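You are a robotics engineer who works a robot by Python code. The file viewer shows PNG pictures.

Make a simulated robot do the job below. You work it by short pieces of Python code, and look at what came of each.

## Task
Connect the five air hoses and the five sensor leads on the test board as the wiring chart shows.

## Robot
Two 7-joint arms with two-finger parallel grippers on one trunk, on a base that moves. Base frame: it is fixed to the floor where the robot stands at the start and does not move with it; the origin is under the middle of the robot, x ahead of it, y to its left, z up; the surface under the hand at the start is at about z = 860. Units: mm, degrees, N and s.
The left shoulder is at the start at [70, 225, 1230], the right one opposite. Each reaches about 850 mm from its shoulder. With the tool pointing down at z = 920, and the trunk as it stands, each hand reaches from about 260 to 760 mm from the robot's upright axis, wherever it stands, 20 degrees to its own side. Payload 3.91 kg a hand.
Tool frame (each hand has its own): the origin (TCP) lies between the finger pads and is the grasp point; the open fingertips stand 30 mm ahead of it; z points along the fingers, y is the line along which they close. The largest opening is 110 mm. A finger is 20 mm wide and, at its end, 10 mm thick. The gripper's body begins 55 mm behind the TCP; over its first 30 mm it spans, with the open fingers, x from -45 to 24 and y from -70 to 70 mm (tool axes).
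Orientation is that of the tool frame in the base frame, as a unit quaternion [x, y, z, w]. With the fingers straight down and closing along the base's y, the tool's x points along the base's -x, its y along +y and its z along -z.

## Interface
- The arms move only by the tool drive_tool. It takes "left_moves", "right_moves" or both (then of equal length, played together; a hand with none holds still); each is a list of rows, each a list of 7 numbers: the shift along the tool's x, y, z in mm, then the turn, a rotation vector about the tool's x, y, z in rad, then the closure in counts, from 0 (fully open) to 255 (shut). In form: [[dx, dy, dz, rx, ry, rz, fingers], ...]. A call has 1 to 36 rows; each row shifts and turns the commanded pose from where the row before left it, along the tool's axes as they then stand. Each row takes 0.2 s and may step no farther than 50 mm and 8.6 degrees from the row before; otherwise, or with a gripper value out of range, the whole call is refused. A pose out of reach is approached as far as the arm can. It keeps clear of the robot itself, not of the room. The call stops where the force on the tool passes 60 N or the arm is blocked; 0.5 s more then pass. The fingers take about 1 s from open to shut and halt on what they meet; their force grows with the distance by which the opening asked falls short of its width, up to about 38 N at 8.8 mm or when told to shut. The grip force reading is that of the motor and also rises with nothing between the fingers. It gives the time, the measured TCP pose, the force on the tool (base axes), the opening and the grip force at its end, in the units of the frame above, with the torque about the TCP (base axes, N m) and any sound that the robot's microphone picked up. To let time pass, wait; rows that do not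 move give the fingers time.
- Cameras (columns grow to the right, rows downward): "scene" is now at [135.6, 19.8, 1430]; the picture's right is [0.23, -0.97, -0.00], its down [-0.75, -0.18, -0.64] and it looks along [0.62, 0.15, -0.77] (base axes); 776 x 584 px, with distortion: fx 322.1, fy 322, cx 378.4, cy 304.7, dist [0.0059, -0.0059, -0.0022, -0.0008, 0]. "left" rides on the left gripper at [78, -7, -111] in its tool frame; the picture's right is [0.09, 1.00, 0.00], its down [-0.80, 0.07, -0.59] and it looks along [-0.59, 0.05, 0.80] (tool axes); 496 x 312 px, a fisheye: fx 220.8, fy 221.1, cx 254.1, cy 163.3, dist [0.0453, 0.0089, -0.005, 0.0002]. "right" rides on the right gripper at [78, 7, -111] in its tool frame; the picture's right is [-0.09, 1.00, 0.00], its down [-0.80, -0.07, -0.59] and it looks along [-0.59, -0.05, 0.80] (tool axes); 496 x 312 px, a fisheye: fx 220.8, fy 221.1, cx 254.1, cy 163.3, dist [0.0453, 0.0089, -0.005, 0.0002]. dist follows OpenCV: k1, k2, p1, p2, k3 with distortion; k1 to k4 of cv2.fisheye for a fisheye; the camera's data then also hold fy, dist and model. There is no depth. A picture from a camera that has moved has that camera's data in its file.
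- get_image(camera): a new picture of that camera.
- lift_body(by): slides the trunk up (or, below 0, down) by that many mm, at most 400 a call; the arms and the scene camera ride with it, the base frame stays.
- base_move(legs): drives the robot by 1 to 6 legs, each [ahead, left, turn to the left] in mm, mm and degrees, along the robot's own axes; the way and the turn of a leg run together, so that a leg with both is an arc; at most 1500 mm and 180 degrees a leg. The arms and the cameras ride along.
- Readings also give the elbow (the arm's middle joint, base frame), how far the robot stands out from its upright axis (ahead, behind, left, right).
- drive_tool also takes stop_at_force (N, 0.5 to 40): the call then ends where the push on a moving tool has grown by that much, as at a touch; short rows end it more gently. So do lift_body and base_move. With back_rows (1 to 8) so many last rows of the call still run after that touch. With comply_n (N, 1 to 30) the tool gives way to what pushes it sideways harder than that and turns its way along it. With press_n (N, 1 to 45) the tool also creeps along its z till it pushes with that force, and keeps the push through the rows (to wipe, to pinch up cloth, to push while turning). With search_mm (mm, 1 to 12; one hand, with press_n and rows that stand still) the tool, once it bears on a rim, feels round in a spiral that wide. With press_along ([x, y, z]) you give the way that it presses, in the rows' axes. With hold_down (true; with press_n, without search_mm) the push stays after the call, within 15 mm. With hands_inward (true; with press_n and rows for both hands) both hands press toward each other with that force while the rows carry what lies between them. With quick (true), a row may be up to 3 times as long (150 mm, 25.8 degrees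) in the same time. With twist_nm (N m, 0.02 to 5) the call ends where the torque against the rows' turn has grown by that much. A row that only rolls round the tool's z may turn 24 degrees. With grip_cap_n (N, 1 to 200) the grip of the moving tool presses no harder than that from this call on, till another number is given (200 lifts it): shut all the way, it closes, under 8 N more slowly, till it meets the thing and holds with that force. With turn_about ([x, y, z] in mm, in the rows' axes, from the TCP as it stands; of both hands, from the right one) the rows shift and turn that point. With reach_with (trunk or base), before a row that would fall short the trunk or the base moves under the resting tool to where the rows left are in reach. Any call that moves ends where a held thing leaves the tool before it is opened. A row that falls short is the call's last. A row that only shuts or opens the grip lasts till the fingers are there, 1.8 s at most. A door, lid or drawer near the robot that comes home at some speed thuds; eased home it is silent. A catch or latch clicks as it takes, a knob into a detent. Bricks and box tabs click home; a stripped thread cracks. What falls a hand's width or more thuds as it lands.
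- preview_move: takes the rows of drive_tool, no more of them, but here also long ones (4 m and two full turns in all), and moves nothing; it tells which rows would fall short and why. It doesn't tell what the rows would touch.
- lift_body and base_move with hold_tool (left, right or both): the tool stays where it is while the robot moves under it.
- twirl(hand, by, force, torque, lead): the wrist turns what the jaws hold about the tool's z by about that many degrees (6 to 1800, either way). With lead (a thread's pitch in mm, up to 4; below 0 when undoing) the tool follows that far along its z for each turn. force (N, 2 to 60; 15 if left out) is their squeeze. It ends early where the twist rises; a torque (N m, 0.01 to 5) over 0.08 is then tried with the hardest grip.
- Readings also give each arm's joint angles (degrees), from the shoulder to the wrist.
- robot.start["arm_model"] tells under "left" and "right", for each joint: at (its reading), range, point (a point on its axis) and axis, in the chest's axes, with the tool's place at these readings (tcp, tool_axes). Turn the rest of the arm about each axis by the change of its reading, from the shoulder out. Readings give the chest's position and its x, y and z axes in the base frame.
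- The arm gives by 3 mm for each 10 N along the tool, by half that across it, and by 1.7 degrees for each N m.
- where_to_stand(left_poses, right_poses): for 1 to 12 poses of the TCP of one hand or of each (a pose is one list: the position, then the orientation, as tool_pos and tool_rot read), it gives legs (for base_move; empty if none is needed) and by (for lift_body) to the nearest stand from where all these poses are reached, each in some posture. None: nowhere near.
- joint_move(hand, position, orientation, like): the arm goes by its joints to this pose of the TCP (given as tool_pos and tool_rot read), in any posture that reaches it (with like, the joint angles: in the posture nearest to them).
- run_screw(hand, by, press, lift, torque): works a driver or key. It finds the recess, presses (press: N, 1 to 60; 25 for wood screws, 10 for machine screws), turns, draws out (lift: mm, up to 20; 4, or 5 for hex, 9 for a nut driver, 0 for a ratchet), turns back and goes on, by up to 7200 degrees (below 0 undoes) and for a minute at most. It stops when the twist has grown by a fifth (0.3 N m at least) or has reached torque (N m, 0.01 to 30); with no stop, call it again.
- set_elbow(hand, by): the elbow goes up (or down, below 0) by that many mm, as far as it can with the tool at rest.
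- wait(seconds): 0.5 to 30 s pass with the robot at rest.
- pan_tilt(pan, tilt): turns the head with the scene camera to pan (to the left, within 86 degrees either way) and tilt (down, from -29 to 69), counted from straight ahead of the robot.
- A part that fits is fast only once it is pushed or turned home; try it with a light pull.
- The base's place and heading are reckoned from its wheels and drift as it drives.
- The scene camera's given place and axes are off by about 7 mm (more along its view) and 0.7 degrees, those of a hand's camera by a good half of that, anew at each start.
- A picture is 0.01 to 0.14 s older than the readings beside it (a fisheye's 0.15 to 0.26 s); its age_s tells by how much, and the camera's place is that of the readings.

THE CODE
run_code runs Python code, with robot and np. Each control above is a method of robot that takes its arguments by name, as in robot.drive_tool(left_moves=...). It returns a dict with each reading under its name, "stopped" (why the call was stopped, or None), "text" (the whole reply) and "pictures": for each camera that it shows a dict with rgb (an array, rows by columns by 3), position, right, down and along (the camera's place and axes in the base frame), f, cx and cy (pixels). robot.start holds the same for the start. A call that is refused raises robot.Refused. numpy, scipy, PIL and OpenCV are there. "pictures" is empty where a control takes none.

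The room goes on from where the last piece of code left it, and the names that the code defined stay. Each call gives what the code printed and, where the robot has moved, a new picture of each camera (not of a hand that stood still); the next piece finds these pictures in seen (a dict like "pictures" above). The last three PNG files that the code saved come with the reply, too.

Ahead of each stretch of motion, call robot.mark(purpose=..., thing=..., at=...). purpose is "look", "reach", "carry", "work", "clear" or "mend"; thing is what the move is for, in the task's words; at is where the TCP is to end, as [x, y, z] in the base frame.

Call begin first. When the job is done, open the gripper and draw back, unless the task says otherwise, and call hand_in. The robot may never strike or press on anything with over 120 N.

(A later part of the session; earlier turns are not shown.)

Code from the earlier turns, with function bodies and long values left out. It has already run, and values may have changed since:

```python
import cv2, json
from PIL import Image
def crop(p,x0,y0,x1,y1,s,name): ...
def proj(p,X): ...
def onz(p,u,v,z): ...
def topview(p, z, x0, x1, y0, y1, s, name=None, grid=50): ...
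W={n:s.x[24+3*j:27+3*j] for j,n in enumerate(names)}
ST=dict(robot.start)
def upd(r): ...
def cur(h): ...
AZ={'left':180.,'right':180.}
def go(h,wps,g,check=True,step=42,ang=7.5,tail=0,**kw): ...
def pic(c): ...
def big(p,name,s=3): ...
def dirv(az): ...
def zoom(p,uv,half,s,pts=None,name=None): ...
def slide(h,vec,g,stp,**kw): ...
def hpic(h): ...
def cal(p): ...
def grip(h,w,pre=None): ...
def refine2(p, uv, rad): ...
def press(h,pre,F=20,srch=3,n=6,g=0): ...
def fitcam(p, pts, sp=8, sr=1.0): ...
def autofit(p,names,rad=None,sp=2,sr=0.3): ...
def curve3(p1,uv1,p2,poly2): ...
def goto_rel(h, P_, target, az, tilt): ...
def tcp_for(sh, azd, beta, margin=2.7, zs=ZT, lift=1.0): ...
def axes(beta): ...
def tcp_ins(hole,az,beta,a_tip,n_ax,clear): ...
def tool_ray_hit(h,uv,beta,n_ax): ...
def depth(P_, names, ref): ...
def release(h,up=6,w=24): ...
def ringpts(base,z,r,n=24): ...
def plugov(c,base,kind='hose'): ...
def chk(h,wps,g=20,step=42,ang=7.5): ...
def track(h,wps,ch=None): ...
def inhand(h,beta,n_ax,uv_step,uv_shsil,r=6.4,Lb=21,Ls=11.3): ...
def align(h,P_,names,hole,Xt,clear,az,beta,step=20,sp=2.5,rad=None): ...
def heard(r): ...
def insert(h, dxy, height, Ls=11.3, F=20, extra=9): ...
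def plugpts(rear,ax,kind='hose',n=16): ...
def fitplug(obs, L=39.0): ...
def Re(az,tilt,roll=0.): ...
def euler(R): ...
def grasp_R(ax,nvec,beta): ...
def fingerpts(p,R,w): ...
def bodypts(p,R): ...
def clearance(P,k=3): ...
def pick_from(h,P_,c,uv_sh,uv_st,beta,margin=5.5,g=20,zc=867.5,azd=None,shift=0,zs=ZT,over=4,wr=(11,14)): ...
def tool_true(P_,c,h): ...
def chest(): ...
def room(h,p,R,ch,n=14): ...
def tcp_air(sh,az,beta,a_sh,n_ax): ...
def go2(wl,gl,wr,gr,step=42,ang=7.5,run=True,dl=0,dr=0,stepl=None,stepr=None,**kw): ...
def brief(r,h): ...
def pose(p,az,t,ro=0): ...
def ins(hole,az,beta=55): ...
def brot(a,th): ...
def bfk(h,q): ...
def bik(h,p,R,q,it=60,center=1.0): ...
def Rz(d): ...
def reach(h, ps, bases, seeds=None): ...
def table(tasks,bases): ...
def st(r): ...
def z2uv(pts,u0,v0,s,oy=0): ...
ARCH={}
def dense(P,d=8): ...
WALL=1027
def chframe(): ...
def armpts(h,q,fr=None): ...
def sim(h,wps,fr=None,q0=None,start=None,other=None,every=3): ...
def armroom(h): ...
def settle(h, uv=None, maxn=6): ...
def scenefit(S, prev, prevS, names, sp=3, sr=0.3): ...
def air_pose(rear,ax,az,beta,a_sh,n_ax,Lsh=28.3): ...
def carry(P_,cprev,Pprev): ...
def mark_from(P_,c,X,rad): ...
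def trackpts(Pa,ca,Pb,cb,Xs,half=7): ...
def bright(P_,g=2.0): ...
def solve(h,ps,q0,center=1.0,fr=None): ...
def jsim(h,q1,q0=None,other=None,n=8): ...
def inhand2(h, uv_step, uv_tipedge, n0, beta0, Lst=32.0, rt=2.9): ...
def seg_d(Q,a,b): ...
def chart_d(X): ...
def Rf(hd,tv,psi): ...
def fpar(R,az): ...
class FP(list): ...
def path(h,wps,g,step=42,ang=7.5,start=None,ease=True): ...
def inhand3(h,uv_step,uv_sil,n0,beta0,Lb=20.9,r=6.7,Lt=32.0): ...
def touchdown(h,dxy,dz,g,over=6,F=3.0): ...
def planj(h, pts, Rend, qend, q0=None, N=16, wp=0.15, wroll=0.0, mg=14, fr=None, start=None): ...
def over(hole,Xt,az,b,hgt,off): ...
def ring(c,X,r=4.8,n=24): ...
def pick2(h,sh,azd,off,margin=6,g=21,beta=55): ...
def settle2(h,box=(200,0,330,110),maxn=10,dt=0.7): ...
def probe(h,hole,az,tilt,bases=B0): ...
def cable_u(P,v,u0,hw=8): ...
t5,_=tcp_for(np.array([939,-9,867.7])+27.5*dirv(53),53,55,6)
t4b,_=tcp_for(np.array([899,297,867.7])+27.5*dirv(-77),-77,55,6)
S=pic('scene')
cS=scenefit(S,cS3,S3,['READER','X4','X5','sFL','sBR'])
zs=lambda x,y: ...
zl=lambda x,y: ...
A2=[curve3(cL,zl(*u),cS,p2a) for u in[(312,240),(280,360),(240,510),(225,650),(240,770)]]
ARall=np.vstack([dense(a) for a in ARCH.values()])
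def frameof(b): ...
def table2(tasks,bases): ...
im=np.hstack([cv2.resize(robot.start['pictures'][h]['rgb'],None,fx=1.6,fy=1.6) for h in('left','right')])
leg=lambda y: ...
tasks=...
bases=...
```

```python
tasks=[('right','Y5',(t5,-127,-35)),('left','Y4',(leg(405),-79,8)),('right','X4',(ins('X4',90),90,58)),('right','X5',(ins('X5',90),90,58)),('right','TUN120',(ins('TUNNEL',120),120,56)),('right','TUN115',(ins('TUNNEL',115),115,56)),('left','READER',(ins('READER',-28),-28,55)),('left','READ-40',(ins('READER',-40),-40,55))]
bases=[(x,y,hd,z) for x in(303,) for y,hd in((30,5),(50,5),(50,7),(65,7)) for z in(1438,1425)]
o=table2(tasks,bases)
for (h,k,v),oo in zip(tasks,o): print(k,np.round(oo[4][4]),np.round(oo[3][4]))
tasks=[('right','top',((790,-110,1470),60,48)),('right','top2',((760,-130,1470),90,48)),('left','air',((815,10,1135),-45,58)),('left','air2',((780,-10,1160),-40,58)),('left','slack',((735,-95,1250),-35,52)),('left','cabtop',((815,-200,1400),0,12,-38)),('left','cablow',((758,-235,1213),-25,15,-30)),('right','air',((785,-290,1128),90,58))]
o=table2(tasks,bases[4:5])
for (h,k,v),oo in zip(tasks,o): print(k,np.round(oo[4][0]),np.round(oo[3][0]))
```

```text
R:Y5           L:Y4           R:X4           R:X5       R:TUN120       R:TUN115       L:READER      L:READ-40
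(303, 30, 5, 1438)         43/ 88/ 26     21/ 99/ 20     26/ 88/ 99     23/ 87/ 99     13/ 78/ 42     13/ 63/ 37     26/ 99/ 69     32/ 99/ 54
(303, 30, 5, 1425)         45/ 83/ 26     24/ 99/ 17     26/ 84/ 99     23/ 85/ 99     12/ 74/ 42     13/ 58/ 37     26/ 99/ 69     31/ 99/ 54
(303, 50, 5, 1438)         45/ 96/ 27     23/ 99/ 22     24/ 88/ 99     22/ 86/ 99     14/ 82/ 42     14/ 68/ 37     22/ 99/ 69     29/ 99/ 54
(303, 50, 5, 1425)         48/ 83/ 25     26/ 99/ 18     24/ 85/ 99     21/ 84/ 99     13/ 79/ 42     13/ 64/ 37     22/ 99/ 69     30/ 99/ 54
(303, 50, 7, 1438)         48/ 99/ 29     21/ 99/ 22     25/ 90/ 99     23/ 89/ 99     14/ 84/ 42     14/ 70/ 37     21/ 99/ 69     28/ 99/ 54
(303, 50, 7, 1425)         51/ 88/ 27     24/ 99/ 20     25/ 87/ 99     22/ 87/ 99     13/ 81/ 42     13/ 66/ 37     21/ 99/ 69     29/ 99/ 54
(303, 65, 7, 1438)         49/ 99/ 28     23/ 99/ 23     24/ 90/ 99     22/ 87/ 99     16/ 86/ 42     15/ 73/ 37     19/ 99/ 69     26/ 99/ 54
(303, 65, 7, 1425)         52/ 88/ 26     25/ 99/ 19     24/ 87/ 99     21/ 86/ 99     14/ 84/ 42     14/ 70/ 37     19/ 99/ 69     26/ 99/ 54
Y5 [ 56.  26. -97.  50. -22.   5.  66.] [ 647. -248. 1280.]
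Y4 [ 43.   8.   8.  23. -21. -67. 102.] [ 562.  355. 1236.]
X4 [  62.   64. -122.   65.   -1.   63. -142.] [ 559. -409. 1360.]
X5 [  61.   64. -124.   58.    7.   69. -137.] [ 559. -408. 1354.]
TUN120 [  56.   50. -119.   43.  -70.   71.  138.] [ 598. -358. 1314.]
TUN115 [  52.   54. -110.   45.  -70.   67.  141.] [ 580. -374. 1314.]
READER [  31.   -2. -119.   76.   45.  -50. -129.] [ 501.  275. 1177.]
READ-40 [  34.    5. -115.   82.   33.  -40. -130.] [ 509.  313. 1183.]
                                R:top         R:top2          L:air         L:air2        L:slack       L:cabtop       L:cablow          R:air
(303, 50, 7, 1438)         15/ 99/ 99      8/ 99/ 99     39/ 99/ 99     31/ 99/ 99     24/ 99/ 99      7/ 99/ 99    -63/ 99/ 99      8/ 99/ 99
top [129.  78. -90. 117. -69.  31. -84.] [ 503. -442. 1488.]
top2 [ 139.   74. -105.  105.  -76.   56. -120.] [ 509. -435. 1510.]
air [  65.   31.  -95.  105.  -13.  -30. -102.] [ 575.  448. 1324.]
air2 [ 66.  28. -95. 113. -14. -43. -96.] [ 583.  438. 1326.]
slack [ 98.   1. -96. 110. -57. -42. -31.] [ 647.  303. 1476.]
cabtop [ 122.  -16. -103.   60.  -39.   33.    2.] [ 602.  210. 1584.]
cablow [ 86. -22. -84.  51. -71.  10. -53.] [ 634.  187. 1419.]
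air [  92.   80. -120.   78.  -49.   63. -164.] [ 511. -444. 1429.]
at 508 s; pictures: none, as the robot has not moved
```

```python
sd={'right':[[70,55,-128,72,-10,58,-152]],'left':[[104,7,-108,74,-44,33,-47]]}
tasks=[('right','X5',(ins('X5',90),90,58)),('right','TUN112',(ins('TUNNEL',112),112,56)),('right','TUN120',(ins('TUNNEL',120),120,56)),('right','TUN120up',(ins('TUNNEL',120)+[25,0,70],120,56)),('right','air',((785,-290,1128),90,58)),('right','air2',((840,-300,1160),100,58)),('left','cabtop',((815,-235,1400),0,12,-38)),('left','cablow',((758,-225,1213),-25,15,-30))]
bases=[(x,y,hd,z) for x,y in((214,-124),(240,-124),(240,-80),(270,-124),(270,-80),(300,-100)) for hd in(10,20) for z in(1438,1410)]
print(' '*22+''.join(f'{h[0].upper()+":"+k:>11}' for h,k,v in tasks)); out=[reach(h,v,bases,sd[h]) for h,k,v in tasks]
for i,b in enumerate(bases): print(f'{str(b):22}'+''.join(f'{o[0][i]:6.0f}/{min(o[1][i],999):<4.0f}' for o in out), np.round(out[2][4][i]))
```

```text
R:X5   R:TUN112   R:TUN120 R:TUN120up      R:air     R:air2   L:cabtop   L:cablow
(214, -124, 10, 1438)     33/68      17/58      10/78      10/116     35/56      23/113     15/374     19/230  [  71.   44. -137.   63.   -8.   64. -154.]
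(214, -124, 10, 1410)     34/60      17/53      10/75      10/106     36/50      23/108     14/374     19/230  [  76.   48. -137.   70.  -14.   62. -157.]
(214, -124, 20, 1438)     38/85      17/71      13/92       7/115     33/58      24/107    -17/374      1/230  [  68.   59. -134.   70.   -8.   61. -158.]
(214, -124, 20, 1410)     36/75      13/64       9/86       3/103     33/53      23/103    -26/374      1/230  [  73.   63. -134.   76.  -17.   60. -163.]
(240, -124, 10, 1438)     34/78      16/67      11/88      11/101     34/43      26/92      20/374     23/230  [  71.   48. -136.   70.  -11.   60. -158.]
(240, -124, 10, 1410)     33/68      14/61      11/84       8/90      35/38      26/87      19/374     23/230  [  76.   51. -136.   75.  -18.   58. -161.]
(240, -124, 20, 1438)     36/91      14/80      10/101      3/100     33/48      21/89       3/374      6/230  [  68.   62. -133.   75.  -11.   57. -162.]
(240, -124, 20, 1410)     34/79      10/71       6/94       1/88      34/43      20/84       3/374      6/230  [  72.   66. -132.   81.  -20.   56. -166.]
(240, -80, 10, 1438)      32/77      13/66       6/86       6/123     29/80      19/132     12/374     15/230  [  72.   49. -141.   66.   -8.   65. -159.]
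(240, -80, 10, 1410)      32/68      11/59       6/82       5/115     30/75      19/128     11/374     15/230  [  78.   53. -141.   72.  -16.   63. -163.]
(240, -80, 20, 1438)      36/91      12/79       9/100      1/131     28/87      15/132    -50/374    -50/230  [  68.   63. -138.   72.   -8.   62. -163.]
(240, -80, 20, 1410)      33/84       7/70       3/93      -4/123     28/83      13/128   -100/374    -36/230  [  74.   68. -137.   77.  -19.   61. -169.]
(270, -124, 10, 1438)     32/72      13/77      10/99       7/84      34/30      27/71      24/374     26/230  [  71.   51. -135.   76.  -14.   55. -162.]
(270, -124, 10, 1410)     31/59      10/68       8/91       5/72      35/25      27/66      24/374     27/230  [  75.   55. -134.   81.  -21.   54. -164.]
(270, -124, 20, 1438)     33/79      11/89       7/109      1/85      34/39      19/70       9/374     11/230  [  66.   65. -131.   81.  -14.   53. -165.]
(270, -124, 20, 1410)     32/67       7/75       3/93       1/75      34/35      19/66       8/374     11/230  [  69.   70. -129.   86.  -23.   52. -169.]
(270, -80, 10, 1438)      31/87      11/75       7/98       3/122     28/68      22/111     17/374     18/230  [  73.   53. -140.   73.  -12.   60. -164.]
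(270, -80, 10, 1410)      29/76       7/67       5/92       1/111     29/63      22/107     16/374     19/230  [  78.   57. -139.   78.  -20.   59. -167.]
(270, -80, 20, 1438)      33/102      8/88       4/110     -2/129     29/79      11/113      1/374      3/230  [  67.   67. -136.   77.  -13.   59. -168.]
(270, -80, 20, 1410)      31/93       3/78       1/103    -13/119     29/75       9/109      1/374      3/230  [  75.   71. -139.   83.  -20.   57. -171.]
(300, -100, 10, 1438)     29/78       8/85       5/108      1/88      30/40      22/74      24/374     25/230  [  71.   56. -137.   80.  -16.   54. -167.]
(300, -100, 10, 1410)     27/66       5/75       2/96       1/78      32/36      22/70      23/374     25/230  [  75.   60. -135.   85.  -24.   53. -170.]
(300, -100, 20, 1438)     31/89       6/98       2/116      1/99      31/54      14/77      10/374     10/230  [  64.   70. -132.   84.  -16.   53. -170.]
(300, -100, 20, 1410)     29/79       3/85       1/106    -11/88      32/51      14/74       9/374     11/230  [  74.   74. -138.   90.  -20.   52. -171.]
at 508 s; pictures: none, as the robot has not moved
```

```python
bA=np.array(ST['robot x, y, heading'],float); bB=np.array([303,45,6.])
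def ride(p,b0,b1): return np.r_[b1[:2],0]+Rz(b1[2]-b0[2])@(np.array(p,float)-np.r_[b0[:2],0])
pLw=ride((740,90,1185),bB,bA); print(pLw)
p0,R=cur('right'); wr=[(p0-42*R[:,2]+[0,0,8],102,58),((690,-385,1080),95,56),((705,-355,1190),85,52)]
wl=[(pLw,-45+3.7,56,0)]
Qr=sim('right',wr,every=2); Ql=sim('left',wl,other=armpts('right',Qr[-1])); print(ride(wr[-1][0],bA,bB))
go2(wl,30,wr,26,stepl=20,stepr=30,run=False)
d=Rz(-(bA[2]+bB[2])/2)@np.r_[bB[:2]-bA[:2],0]; legAB=[float(d[0]),float(d[1]),float(bB[2]-bA[2])]; print(legAB)
fB=frameof((303,45,6,1435)); pB=ride(wr[-1][0],bA,bB)+[0,0,15]
pre5=t5+[-5.5,1.3,-1.5]+[0,0,32]
qe,e=solve('right',(pre5,-127,-35),[56,26,-97,50,-22,5,66],fr=fB); print(np.round(qe),e)
Q,X,RR,EL=planj('right',[(830,-160,1215),(895,-70,1130),(925,-22,1000),pre5],Re(-127,-35),qe,q0=Qr[-1],fr=fB,start=(pB,Re(81.3,52)),N=16)
for q,x,R,el in zip(Q,X,RR,EL):
    Ap=armpts('right',q,fB); print(np.round(x),np.round(euler(R)),np.round(fpar(R,0)[:2]),np.round(q),'arch',round((np.linalg.norm(Ap[:,None,:3]-ARall[None],axis=2)-Ap[:,None,3]).min()),'wall',round((WALL-Ap[:,0]-Ap[:,3]).min()),'chart',round((chart_d(Ap[:,:3])-Ap[:,3]).min()))
```

```text
[ 647.08517131  -51.29317847 1185.        ]
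1 [ 661. -415.  976.] [  78.   68. -133.   74.  -16.   64. -156.] err 0.0 elb [ 490. -588. 1372.] chart 39 wall 280 hoses 39 other nan
3 [ 684. -393. 1053.] [  88.   77. -124.   86.  -34.   56. -157.] err 0.0 elb [ 455. -611. 1398.] chart 16 wall 265 hoses 99 other nan
4 [ 692. -382. 1092.] [  90.   82. -117.   92.  -41.   51. -154.] err 0.0 elb [ 435. -619. 1402.] chart 8 wall 263 hoses 138 other nan
5 [ 699. -371. 1132.] [  91.   86. -110.   98.  -45.   47. -148.] err 0.0 elb [ 416. -626. 1406.] chart 1 wall 263 hoses 169 other nan
6 [ 703. -360. 1172.] [  93.   89. -104.  104.  -49.   42. -141.] err 0.0 elb [ 401. -631. 1408.] chart -4 wall 261 hoses 184 other nan
7 [ 705. -355. 1190.] [  92.   90. -100.  107.  -50.   40. -137.] err 0.0 elb [ 395. -632. 1409.] chart -5 wall 261 hoses 192 other nan
2 [ 720. -103. 1241.] [ 107.   27. -103.  101.  -46.   13.  -54.] err 0.0 elb [ 490.  267. 1491.] chart 190 wall 244 hoses 103 other 198.0
5 [ 671.  -69. 1204.] [  97.   45. -104.  124.  -34.  -17.  -69.] err 0.0 elb [ 437.  338. 1436.] chart 157 wall 327 hoses 73 other 226.0
7 [ 647.  -51. 1185.] [  85.   55. -105.  132.  -19.  -28.  -89.] err 0.0 elb [ 393.  367. 1393.] chart 154 wall 349 hoses 70 other 245.0
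[ 778.19520985 -216.81115816 1190.        ]
11 every row is in reach
[111.4017173334283, 155.64326961087315, -3.6999999999999993]
[ 53.  29. -84.  58. -30.  -2.  59.] 3.261615037306312e-13
[ 798. -196. 1213.] [63. 50. 13.] [80. 51.] [  89.   87.  -97.  105.  -48.   38. -123.] arch 130 wall 169 chart 164
[ 816. -176. 1215.] [47. 47. 24.] [79. 51.] [  85.   83.  -93.  104.  -46.   36. -109.] arch 130 wall 152 chart 169
[ 833. -157. 1214.] [32. 42. 34.] [77. 52.] [ 82.  79. -89. 103. -45.  33. -95.] arch 134 wall 140 chart 175
[ 848. -137. 1207.] [20. 35. 41.] [76. 52.] [ 78.  76. -85. 102. -43.  30. -82.] arch 137 wall 118 chart 183
[ 862. -118. 1192.] [ 9. 27. 45.] [74. 51.] [ 73.  72. -82. 100. -42.  26. -69.] arch 142 wall 98 chart 176
[ 875. -100. 1172.] [-1. 19. 48.] [73. 51.] [ 69.  67. -80.  97. -41.  22. -58.] arch 129 wall 83 chart 164
[ 886.  -83. 1150.] [-11.  10.  49.] [71. 50.] [ 65.  63. -77.  95. -40.  18. -46.] arch 106 wall 74 chart 150
[ 895.  -69. 1129.] [-20.   2.  50.] [69. 50.] [ 61.  59. -75.  92. -40.  14. -36.] arch 88 wall 65 chart 136
[ 903.  -57. 1107.] [-29.  -7.  48.] [67. 49.] [ 58.  56. -72.  89. -40.  10. -25.] arch 79 wall 61 chart 123
[ 910.  -47. 1082.] [-39. -15.  46.] [65. 47.] [ 54.  52. -70.  86. -40.   7. -15.] arch 72 wall 63 chart 108
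[ 916.  -37. 1056.] [-51. -22.  41.] [63. 46.] [ 51.  48. -68.  82. -40.   3.  -5.] arch 68 wall 67 chart 94
[ 921.  -29. 1030.] [-63. -29.  35.] [61. 44.] [ 48.  43. -66.  78. -40.  -1.   4.] arch 78 wall 60 chart 80
[ 925.  -23. 1003.] [-78. -33.  28.] [59. 42.] [ 46.  39. -63.  73. -40.  -4.  13.] arch 74 wall 58 chart 68
[928. -17. 976.] [-93. -36.  19.] [57. 40.] [ 44.  35. -61.  68. -40.  -7.  22.] arch 58 wall 56 chart 57
[931. -13. 949.] [-110.  -37.    9.] [55. 38.] [ 42.  30. -59.  62. -40. -10.  31.] arch 39 wall 46 chart 48
[932. -10. 922.] [-127.  -35.    0.] [53. 35.] [ 41.  25. -56.  56. -39. -13.  39.] arch 23 wall 41 chart 41
at 508 s; pictures: scene
```

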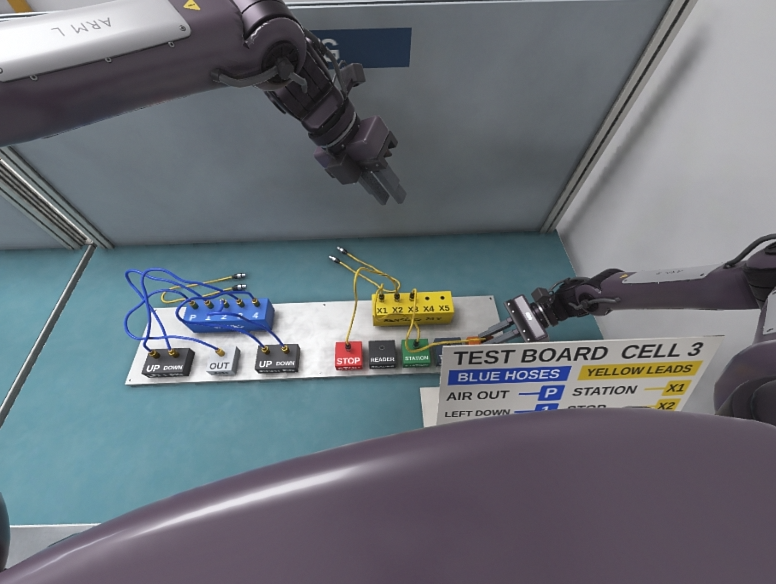

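```python
wr=[(p0-40*R[:,2]+[3,0,8],103,58),((715,-385,1060),100,57),((760,-305,1170),90,54)]
Qr=sim('right',wr,every=2)
robot.mark(purpose='clear',thing='sensor lead plug in DOOR',at=[760,-305,1170])
release('right',up=1,w=28)
r=go2(wl,30,wr,26,stepl=20,stepr=30); armroom('right')
S=pic('scene'); crop(S,310,230,530,390,6,'s.png')
```

```text
0 [ 641. -391.  948.] [  72.   66. -131.   75.  -11.   61. -154.] err 0.0 elb [ 496. -581. 1356.] chart 23 wall 297 hoses 4 other nan
1 [ 641. -399.  985.] [  80.   71. -132.   81.  -21.   60. -160.] err 0.0 elb [ 478. -596. 1380.] chart 31 wall 297 hoses 32 other nan
3 [ 697. -390. 1039.] [  86.   70. -127.   79.  -32.   61. -159.] err 0.0 elb [ 486. -593. 1393.] chart 34 wall 245 hoses 89 other nan
5 [ 736. -366. 1100.] [  92.   72. -120.   83.  -40.   57. -153.] err 0.0 elb [ 483. -596. 1406.] chart 31 wall 212 hoses 150 other nan
7 [ 758. -317. 1158.] [  93.   74. -109.   92.  -42.   47. -139.] err 0.0 elb [ 475. -601. 1411.] chart 26 wall 203 hoses 143 other nan
8 [ 760. -305. 1170.] [  92.   74. -106.   94.  -42.   44. -136.] err 0.0 elb [ 474. -601. 1410.] chart 26 wall 203 hoses 144 other nan
t=509.4 right p=[ 648.8 -380.5  931.1] az=103.2 tilt=57.7 roll=-0.2 F=[0.2, -1.0, -0.3] w=28.6 gf=0.1 q=[67.3, 61.5, -129.3, 70.6, -5.8, 60.8, -151.3] elbow=[499.3, -564.0, 1343.0] stop=None
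12 every row is in reach
t=512.3 left p=[ 647.1  -50.1 1184.4] az=-41.2 tilt=56.1 roll=-0.1 F=[-0.4, 0.5, -0.6] w=30.4 gf=0.1 q=[100.2, 50.7, -121.9, 131.9, -10.2, -27.8, -84.6] elbow=[404.9, 359.4, 1440.3] stop=None
t=512.3 right p=[ 762.  -306.2 1169.7] az=89.7 tilt=54.1 roll=0.2 F=[0.2, 0.4, 0.5] w=25.7 gf=0.0 q=[106.1, 72.2, -124.2, 94.3, -33.5, 46.6, -131.4] elbow=[472.3, -595.6, 1433.9] stop=None
right chart 29 wall 200
at 512 s; pictures: scene, right, left, s.png
```

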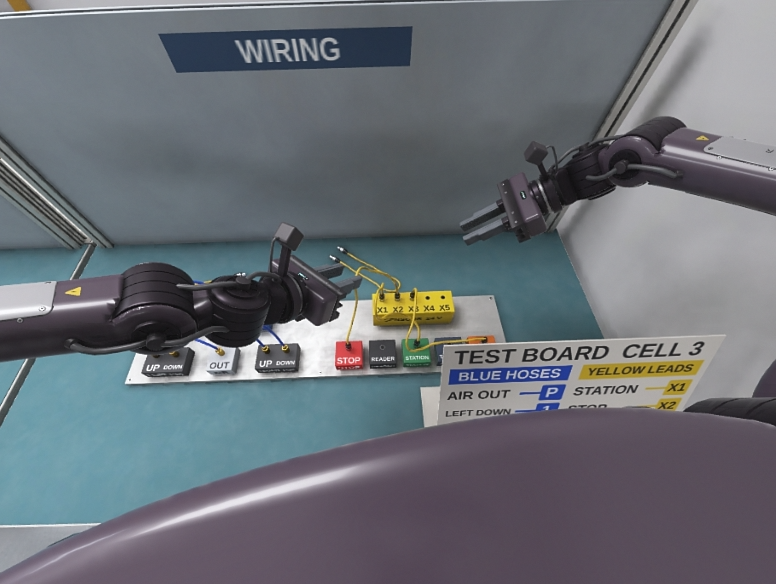

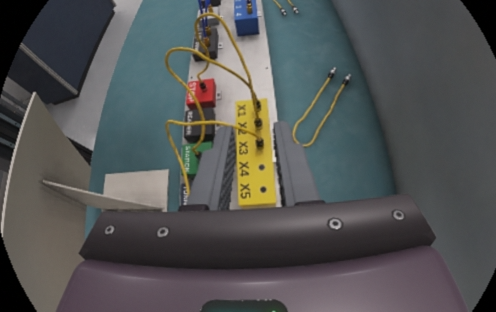

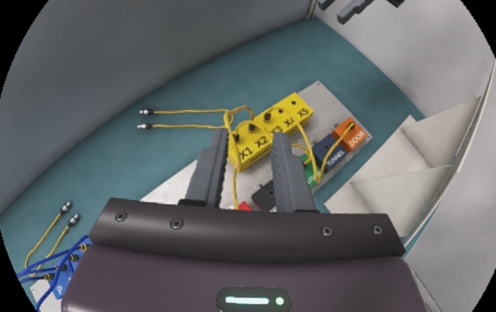

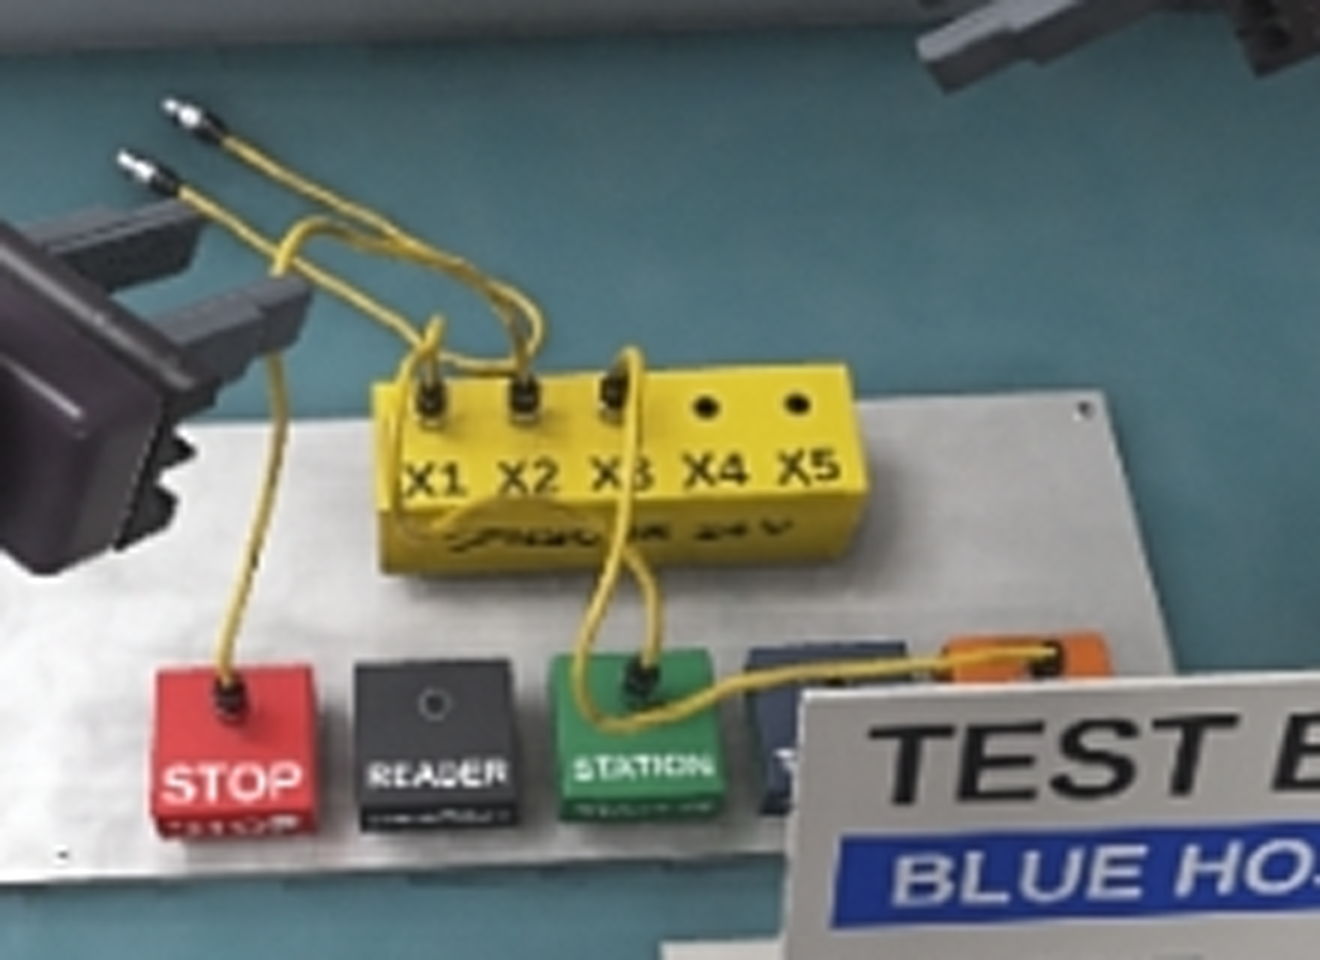

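```python
print(ST['chest position'],ST['trunk travel left (down, up)'])
robot.mark(purpose='reach',thing='sensor lead READER-X4 behind the board',at=(ride(cur('right')[0],bA,bB)+[0,0,15]).round().tolist())
r=upd(robot.lift_body(by=float(1435-ST['chest position'][2]))); st(r)
r=upd(robot.base_move(legs=[legAB])); st(r)
dh=ST['robot x, y, heading'][2]-bA[2]; AZ['left']+=dh; AZ['right']+=dh; brief(r,'left'); brief(r,'right')
S=pic('scene'); R_=hpic('right'); L=hpic('left'); big(S,'s.png',2)
```

```text
[218.6, -128.7, 1415.2] [-913.0, 27.0]
['clock: 513.2', 'trunk travel left (down, up): [-933.0, 7.0]', 'robot x, y, heading: [213.9, -124.4, 9.7]', 'stands out: [562.0, 265.0, 519.0, 575.0]', 'chest position: [218.8, -127.2, 1435.5]', 'head pan, tilt: [-12.1, 58.1]'] None
['clock: 515.4', 'trunk travel left (down, up): [-932.0, 8.0]', 'robot x, y, heading: [304.8, 41.7, 5.8]', 'stands out: [562.0, 265.0, 521.0, 573.0]', 'chest position: [307.2, 43.3, 1436.3]', 'head pan, tilt: [-12.1, 58.1]'] None
t=515.4 left p=[ 740.1   94.3 1202.1] az=-44.7 tilt=56.1 roll=-0.3 F=[0.5, -0.1, -0.3] w=30.4 gf=0.1 q=[100.4, 50.6, -122.5, 131.8, -9.7, -27.7, -84.6] elbow=[526.9, 514.4, 1462.3] stop=None
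t=515.4 right p=[ 837.8 -168.4 1188.6] az=85.7 tilt=53.9 roll=0.7 F=[1.0, 0.4, 0.1] w=25.7 gf=0.0 q=[104.2, 72.4, -122.0, 94.1, -34.3, 46.4, -131.9] elbow=[528.0, -441.0, 1451.7] stop=None
at 515 s; pictures: scene, right, left, s.png
```

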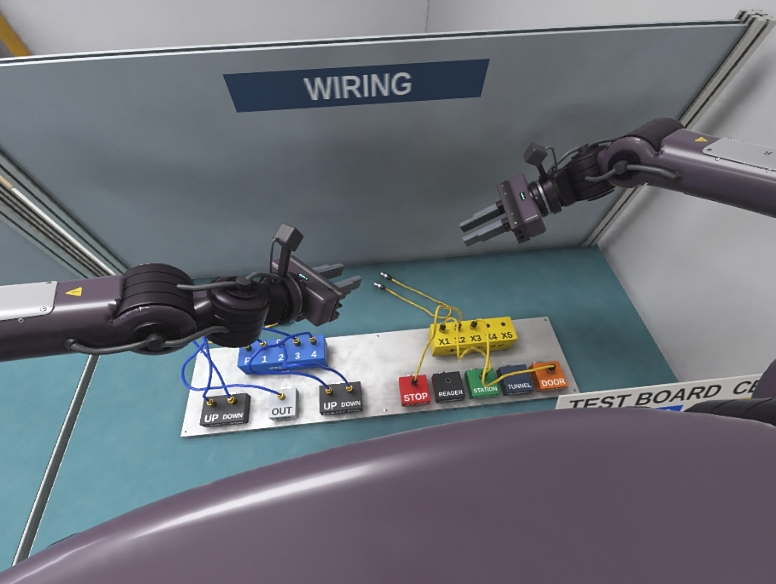

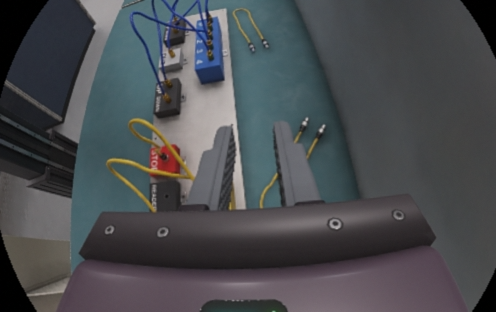

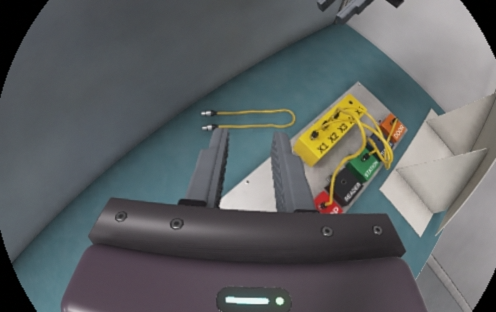

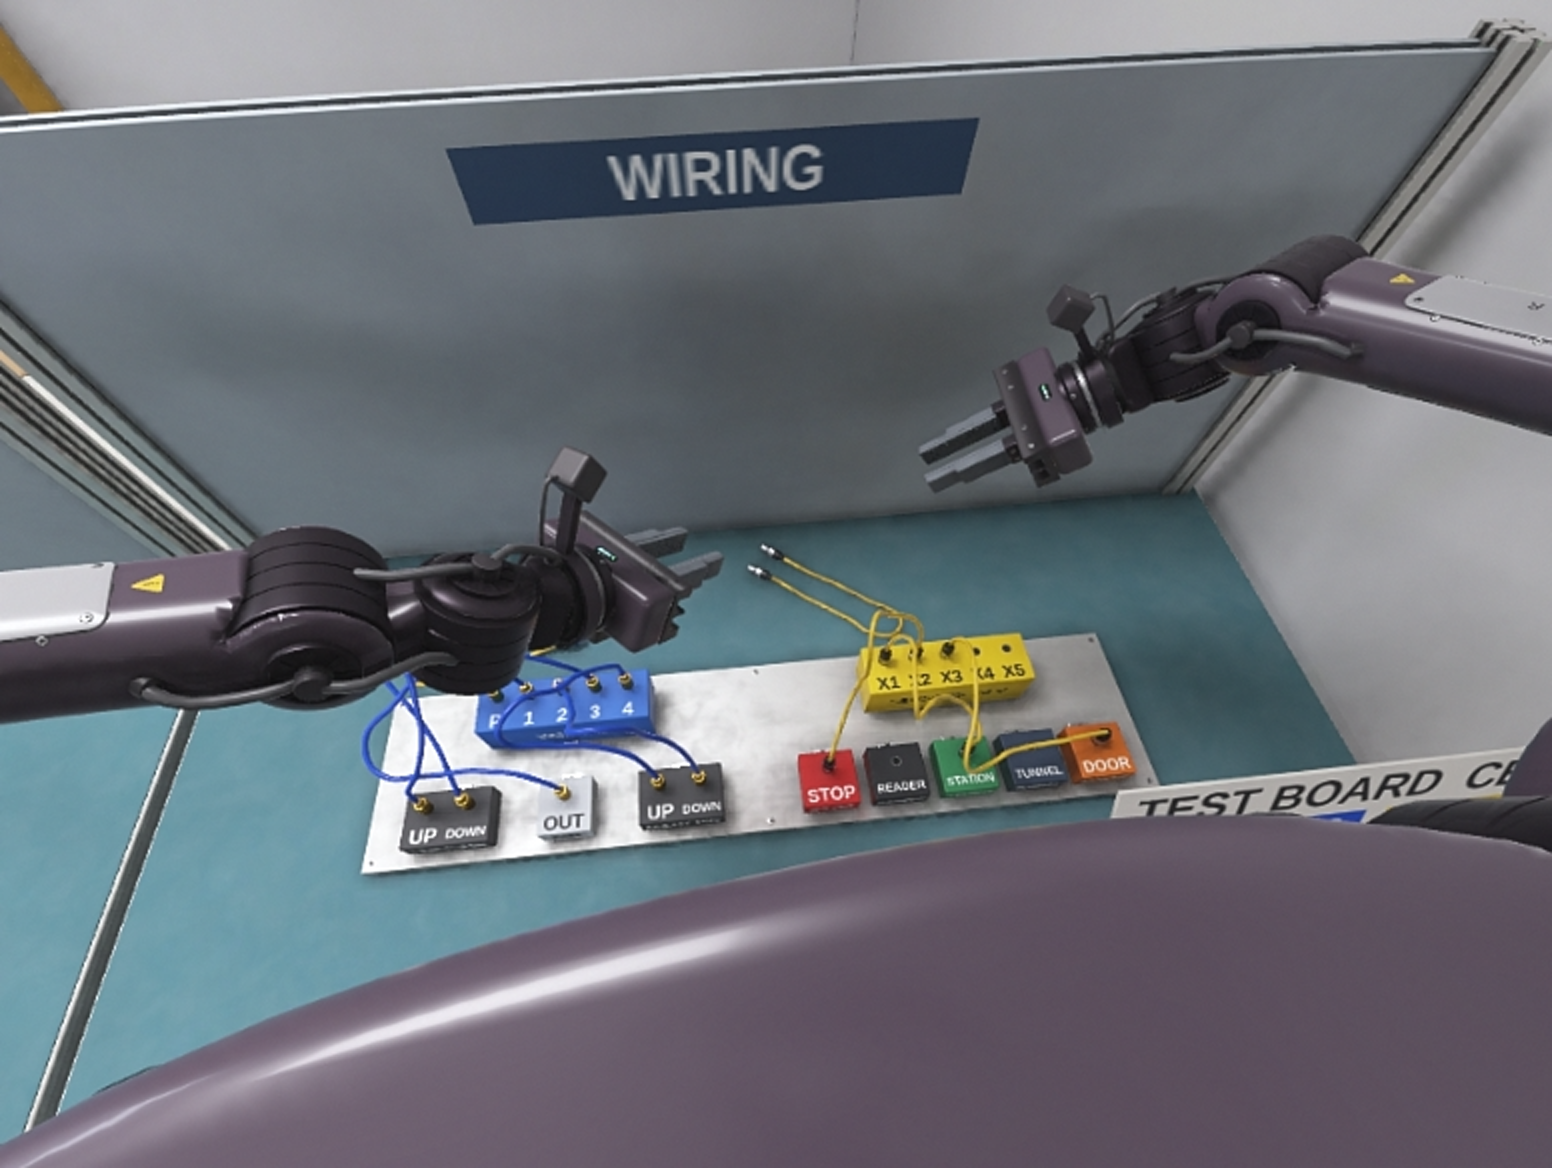

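```python
sFL=W['sFL'].copy(); sFL[2]=874
pts=[(X_,*refine2(S,uv_,3)) for X_,uv_ in((sFL,(185.3,431.7)),(W['sFM'],(385,410)),(W['sBM'],(377.6,335.8)),(W['sBR'],(545.3,319.5)),(W['READER'],(447.7,380)),(W['X5'],(503,324)))]
cS=fitcam(S,pts,8,0.8); cS5,S5_=cS,S
cR=cal(R_); cL=cal(L); print({n:np.round(proj(cL,W[n]),1).tolist() for n in('sBM','sBR','READER','X5','sFM')},{n:np.round(proj(cR,W[n]),1).tolist() for n in('sBM','READER','sFM','sBL')})
im=np.hstack([zoom(bright(L,1.3),(215,122),(22,18),14),zoom(bright(R_,1.3),(313,130),(22,18),14),zoom(bright(S,1.3),(384,281),(18,18),14)]); Image.fromarray(im).save('s.png'); big(bright(L,1.2),'l.png',3); big(bright(R_,1.2),'r.png',3)
```

```text
cam fix [ 1.33 12.65  5.51  0.52  0.76  0.7 ] res [0.0, 0.3, 3.3, 0.3, 0.6, 0.3]
{'sBM': [246.5, 179.0], 'sBR': [357.8, 83.1], 'READER': [342.3, 178.6], 'X5': [348.9, 100.0], 'sFM': [307.4, 243.9]} {'sBM': [233.5, 124.6], 'READER': [168.3, 196.8], 'sFM': [156.3, 138.4], 'sBL': [223.9, 9.2]}
at 515 s; pictures: s.png, l.png, r.png
```

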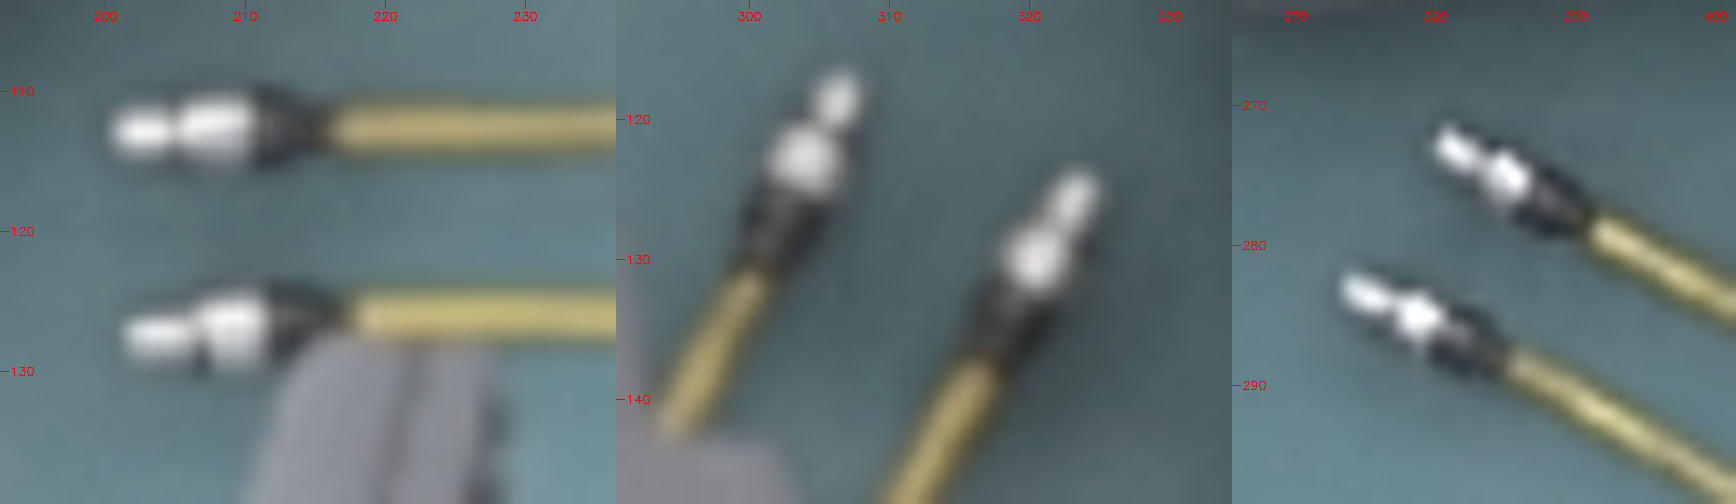

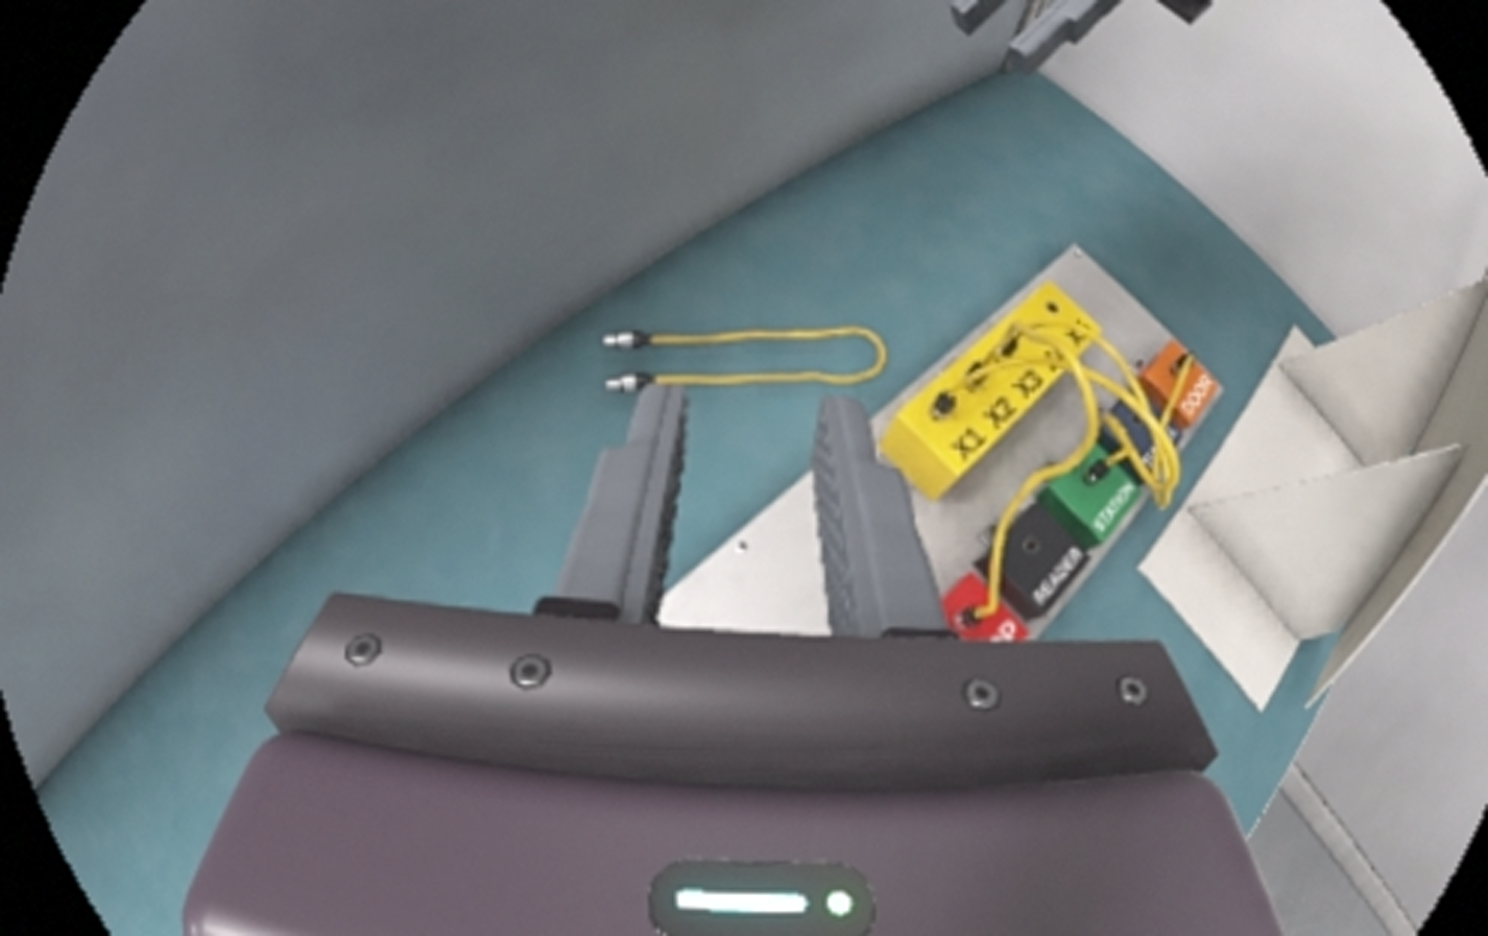

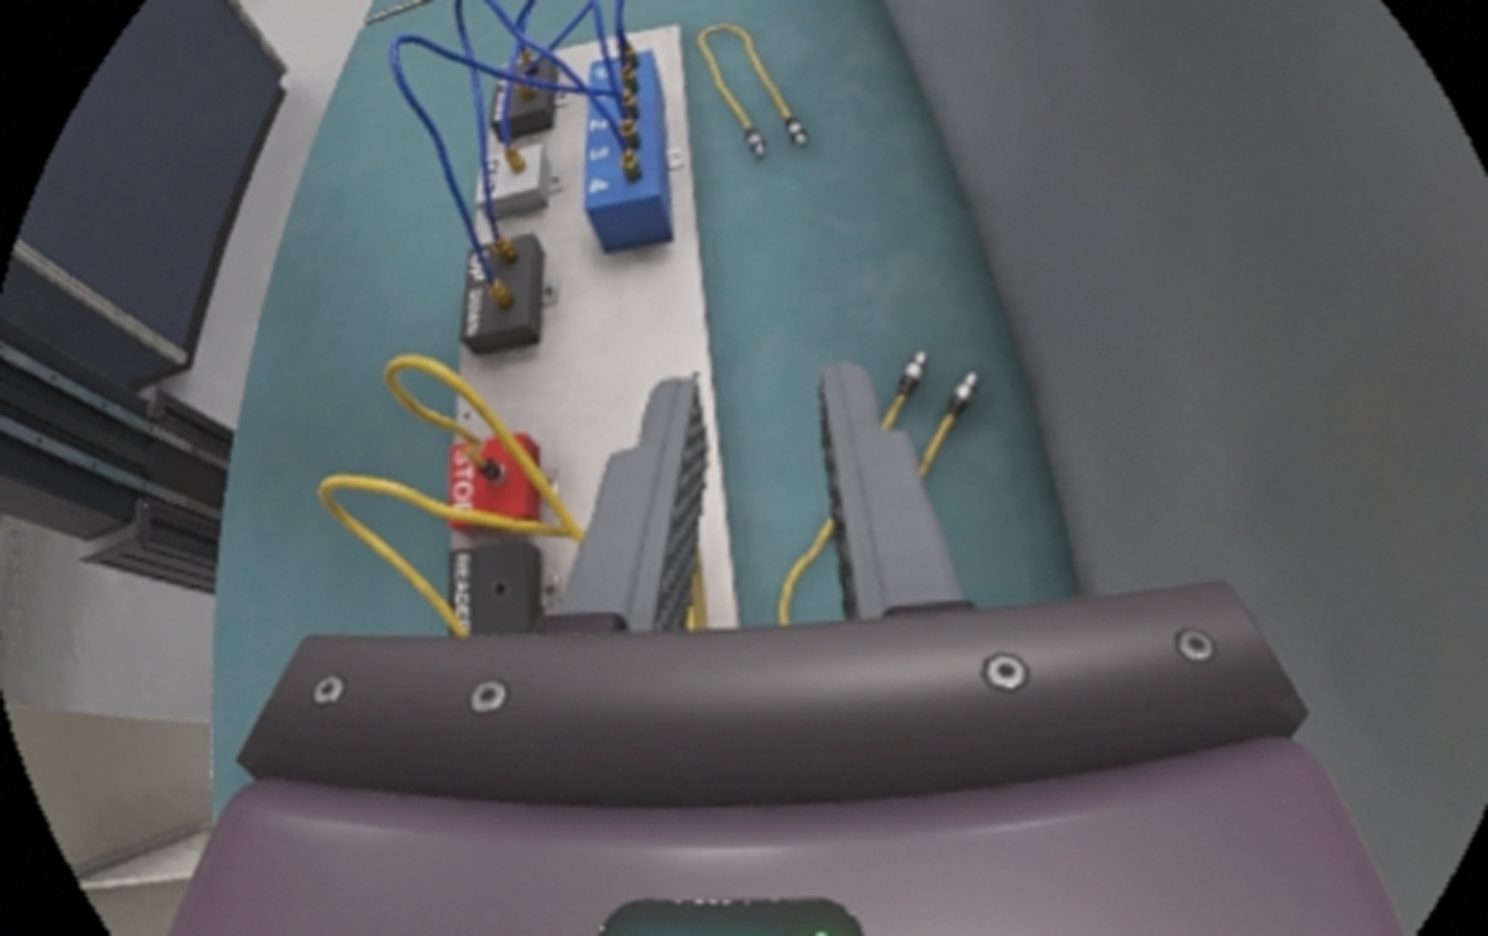

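```python
cS=fitcam(S,[p_ for i,p_ in enumerate(pts) if i!=2],8,0.8); cS5=cS
cL=fitcam(cal(L),[(W[n],*refine2(L,uv_,3)) for n,uv_ in(('sBM',(247.3,181.6)),('sBR',(358.7,84.3)),('READER',(343.6,181.3)),('X5',(350.2,102)))]+[(W['X1']+[0,0,28],314.5,134)],6,0.4)
cR=fitcam(cal(R_),[(W[n],*refine2(R_,uv_,3)) for n,uv_ in(('READER',(166.3,196)),('sFM',(155.2,138.3)))]+[(W['4']+[0,0,26.5],209.6,52.2),(W['RD']+[0,0,26.5],165.3,95.3)],6,0.4)
for c_,a,b in((cL,(217.5,126.3),(201.6,127.4)),(cR,(300.4,131),(306.5,117.3)),(cS,(385,288.2),(373.5,282.9))):
    A_,B_=onz(c_,*a,867.7),onz(c_,*b,867.7); print(np.round(A_,1),np.round(B_,1),round(np.degrees(np.arctan2(*(B_-A_)[1::-1])),1),round(np.linalg.norm(B_-A_),1))
offR=cur('right')[0]-tool_true(R_,cR,'right')[0]; offL=cur('left')[0]-tool_true(L,cL,'left')[0]; print(offR,offL)
```

```text
cam fix [-1.43 10.07  4.78  0.67  0.53  0.73] res [0.2, 0.1, 0.4, 0.5, 0.1]
  cam fix [ 3.650e+00 -1.258e+01  9.000e+00  1.380e+00 -1.000e-02  2.400e-01] res [0.2, 0.6, 0.1, 0.2, 2.5]
  cam fix [ 3.59 -1.99  3.95  0.27 -0.44  0.7 ] res [0.1, 0.8, 0.1, 0.4]
[941.6  -8.7 867.7] [964.8  22.3 867.7] 53.2 38.7
[942.1  -3.1 867.7] [962.8  29.7 867.7] 57.8 38.8
[940.9  -8.1 867.7] [962.6  22.9 867.7] 55.2 37.8
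[-5.36853733  2.28852732 -6.59566593] [-2.76722338 10.46105905 -8.77566887]
at 515 s; pictures: none, as the robot has not moved
```

```python
sh5=np.array([941,-7.5,867.7])+27.5*dirv(54.5); t5,_=tcp_for(sh5,54.5,55,6); t5c=t5+[-5,1.5,-2]; print(t5c)
wr=FP([((875,-105,1180),10,74,50),((905,-55,1100),-55,65,44),(t5c+[-6,-8,85],-110,57,37),(t5c+[0,0,34],-125.5,54.5,35)])
Qr=sim('right',wr,other=armpts('left',np.array(ST['left_joint angles']))); chk('right',wr,ang=8.2)
```

```text
[934.21163147  -8.50720021 889.73674926]
2 [ 848. -151. 1188.] [  92.   73. -106.   95.  -38.   40. -114.] err 0.0 elb [ 538. -441. 1432.] chart 186 wall 117 hoses 124 other 202.0
5 [ 859. -132. 1186.] [ 85.  71. -97.  96. -39.  33. -91.] err 0.0 elb [ 545. -437. 1420.] chart 190 wall 112 hoses 131 other 194.0
8 [ 870. -113. 1182.] [ 80.  69. -91.  97. -40.  27. -68.] err 0.0 elb [ 554. -431. 1410.] chart 184 wall 88 hoses 142 other 184.0
11 [ 881.  -95. 1174.] [ 75.  66. -86.  97. -40.  21. -46.] err 0.0 elb [ 566. -422. 1399.] chart 175 wall 76 hoses 125 other 170.0
14 [ 892.  -77. 1148.] [ 71.  61. -83.  94. -40.  15. -25.] err 0.0 elb [ 581. -409. 1382.] chart 161 wall 67 hoses 95 other 161.0
17 [ 902.  -60. 1112.] [ 66.  56. -80.  90. -40.   9.  -6.] err 0.0 elb [ 595. -391. 1359.] chart 144 wall 71 hoses 79 other 164.0
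20 [ 912.  -44. 1072.] [ 61.  50. -78.  85. -40.   3.  13.] err 0.0 elb [ 607. -368. 1334.] chart 126 wall 67 hoses 82 other 158.0
23 [ 921.  -28. 1021.] [ 55.  42. -75.  77. -40.  -2.  29.] err 0.0 elb [ 616. -338. 1303.] chart 104 wall 62 hoses 79 other 146.0
26 [930. -14. 960.] [ 50.  33. -72.  64. -38.  -6.  43.] err 0.0 elb [ 621. -297. 1270.] chart 81 wall 44 hoses 56 other 165.0
28 [934.  -9. 924.] [ 48.  27. -71.  55. -36.  -6.  48.] err 0.0 elb [ 622. -269. 1253.] chart 69 wall 37 hoses 34 other 172.0
26 1 every row is in reach
at 515 s; pictures: scene
```

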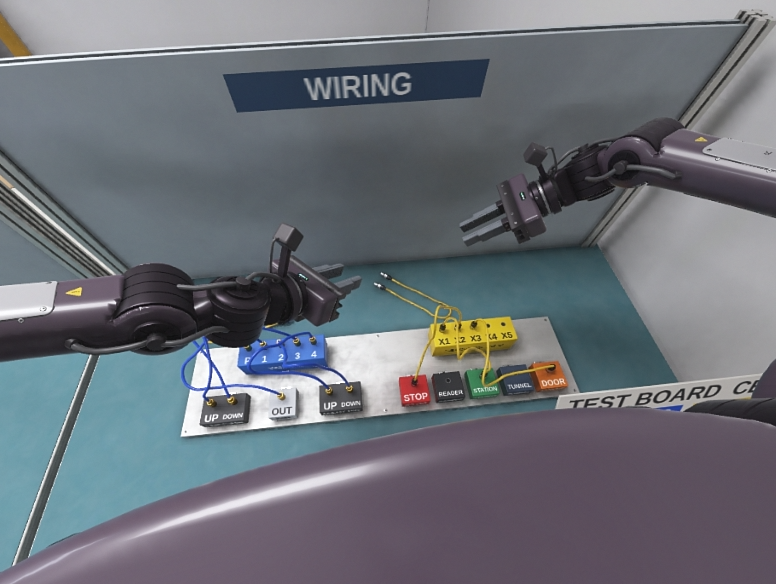

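```python
robot.mark(purpose='reach',thing='plug of sensor lead READER-X4',at=t5c.round().tolist())
r=go('right',wr,21,ang=8.2,tail=1); armroom('right')
R_=hpic('right'); S=pic('scene'); L=hpic('left'); big(bright(R_,1.3),'r2.png',3); zoom(bright(R_,1.5),(255,105),(28,28),14,name='r.png'); zoom(bright(L,1.4),(220,122),(35,28),14,name='l.png')
```

```text
t=521.5 right p=[935.   -9.  923.9] az=-125.4 tilt=-34.8 roll=0.0 F=[0.2, -0.2, 0.1] w=21.5 gf=0.0 q=[56.5, 27.8, -88.9, 55.7, -29.1, 0.7, 60.6] elbow=[632.3, -271.6, 1284.0] stop=None
right chart 99 wall 35
at 522 s; pictures: scene, right, r2.png, r.png, l.png
```

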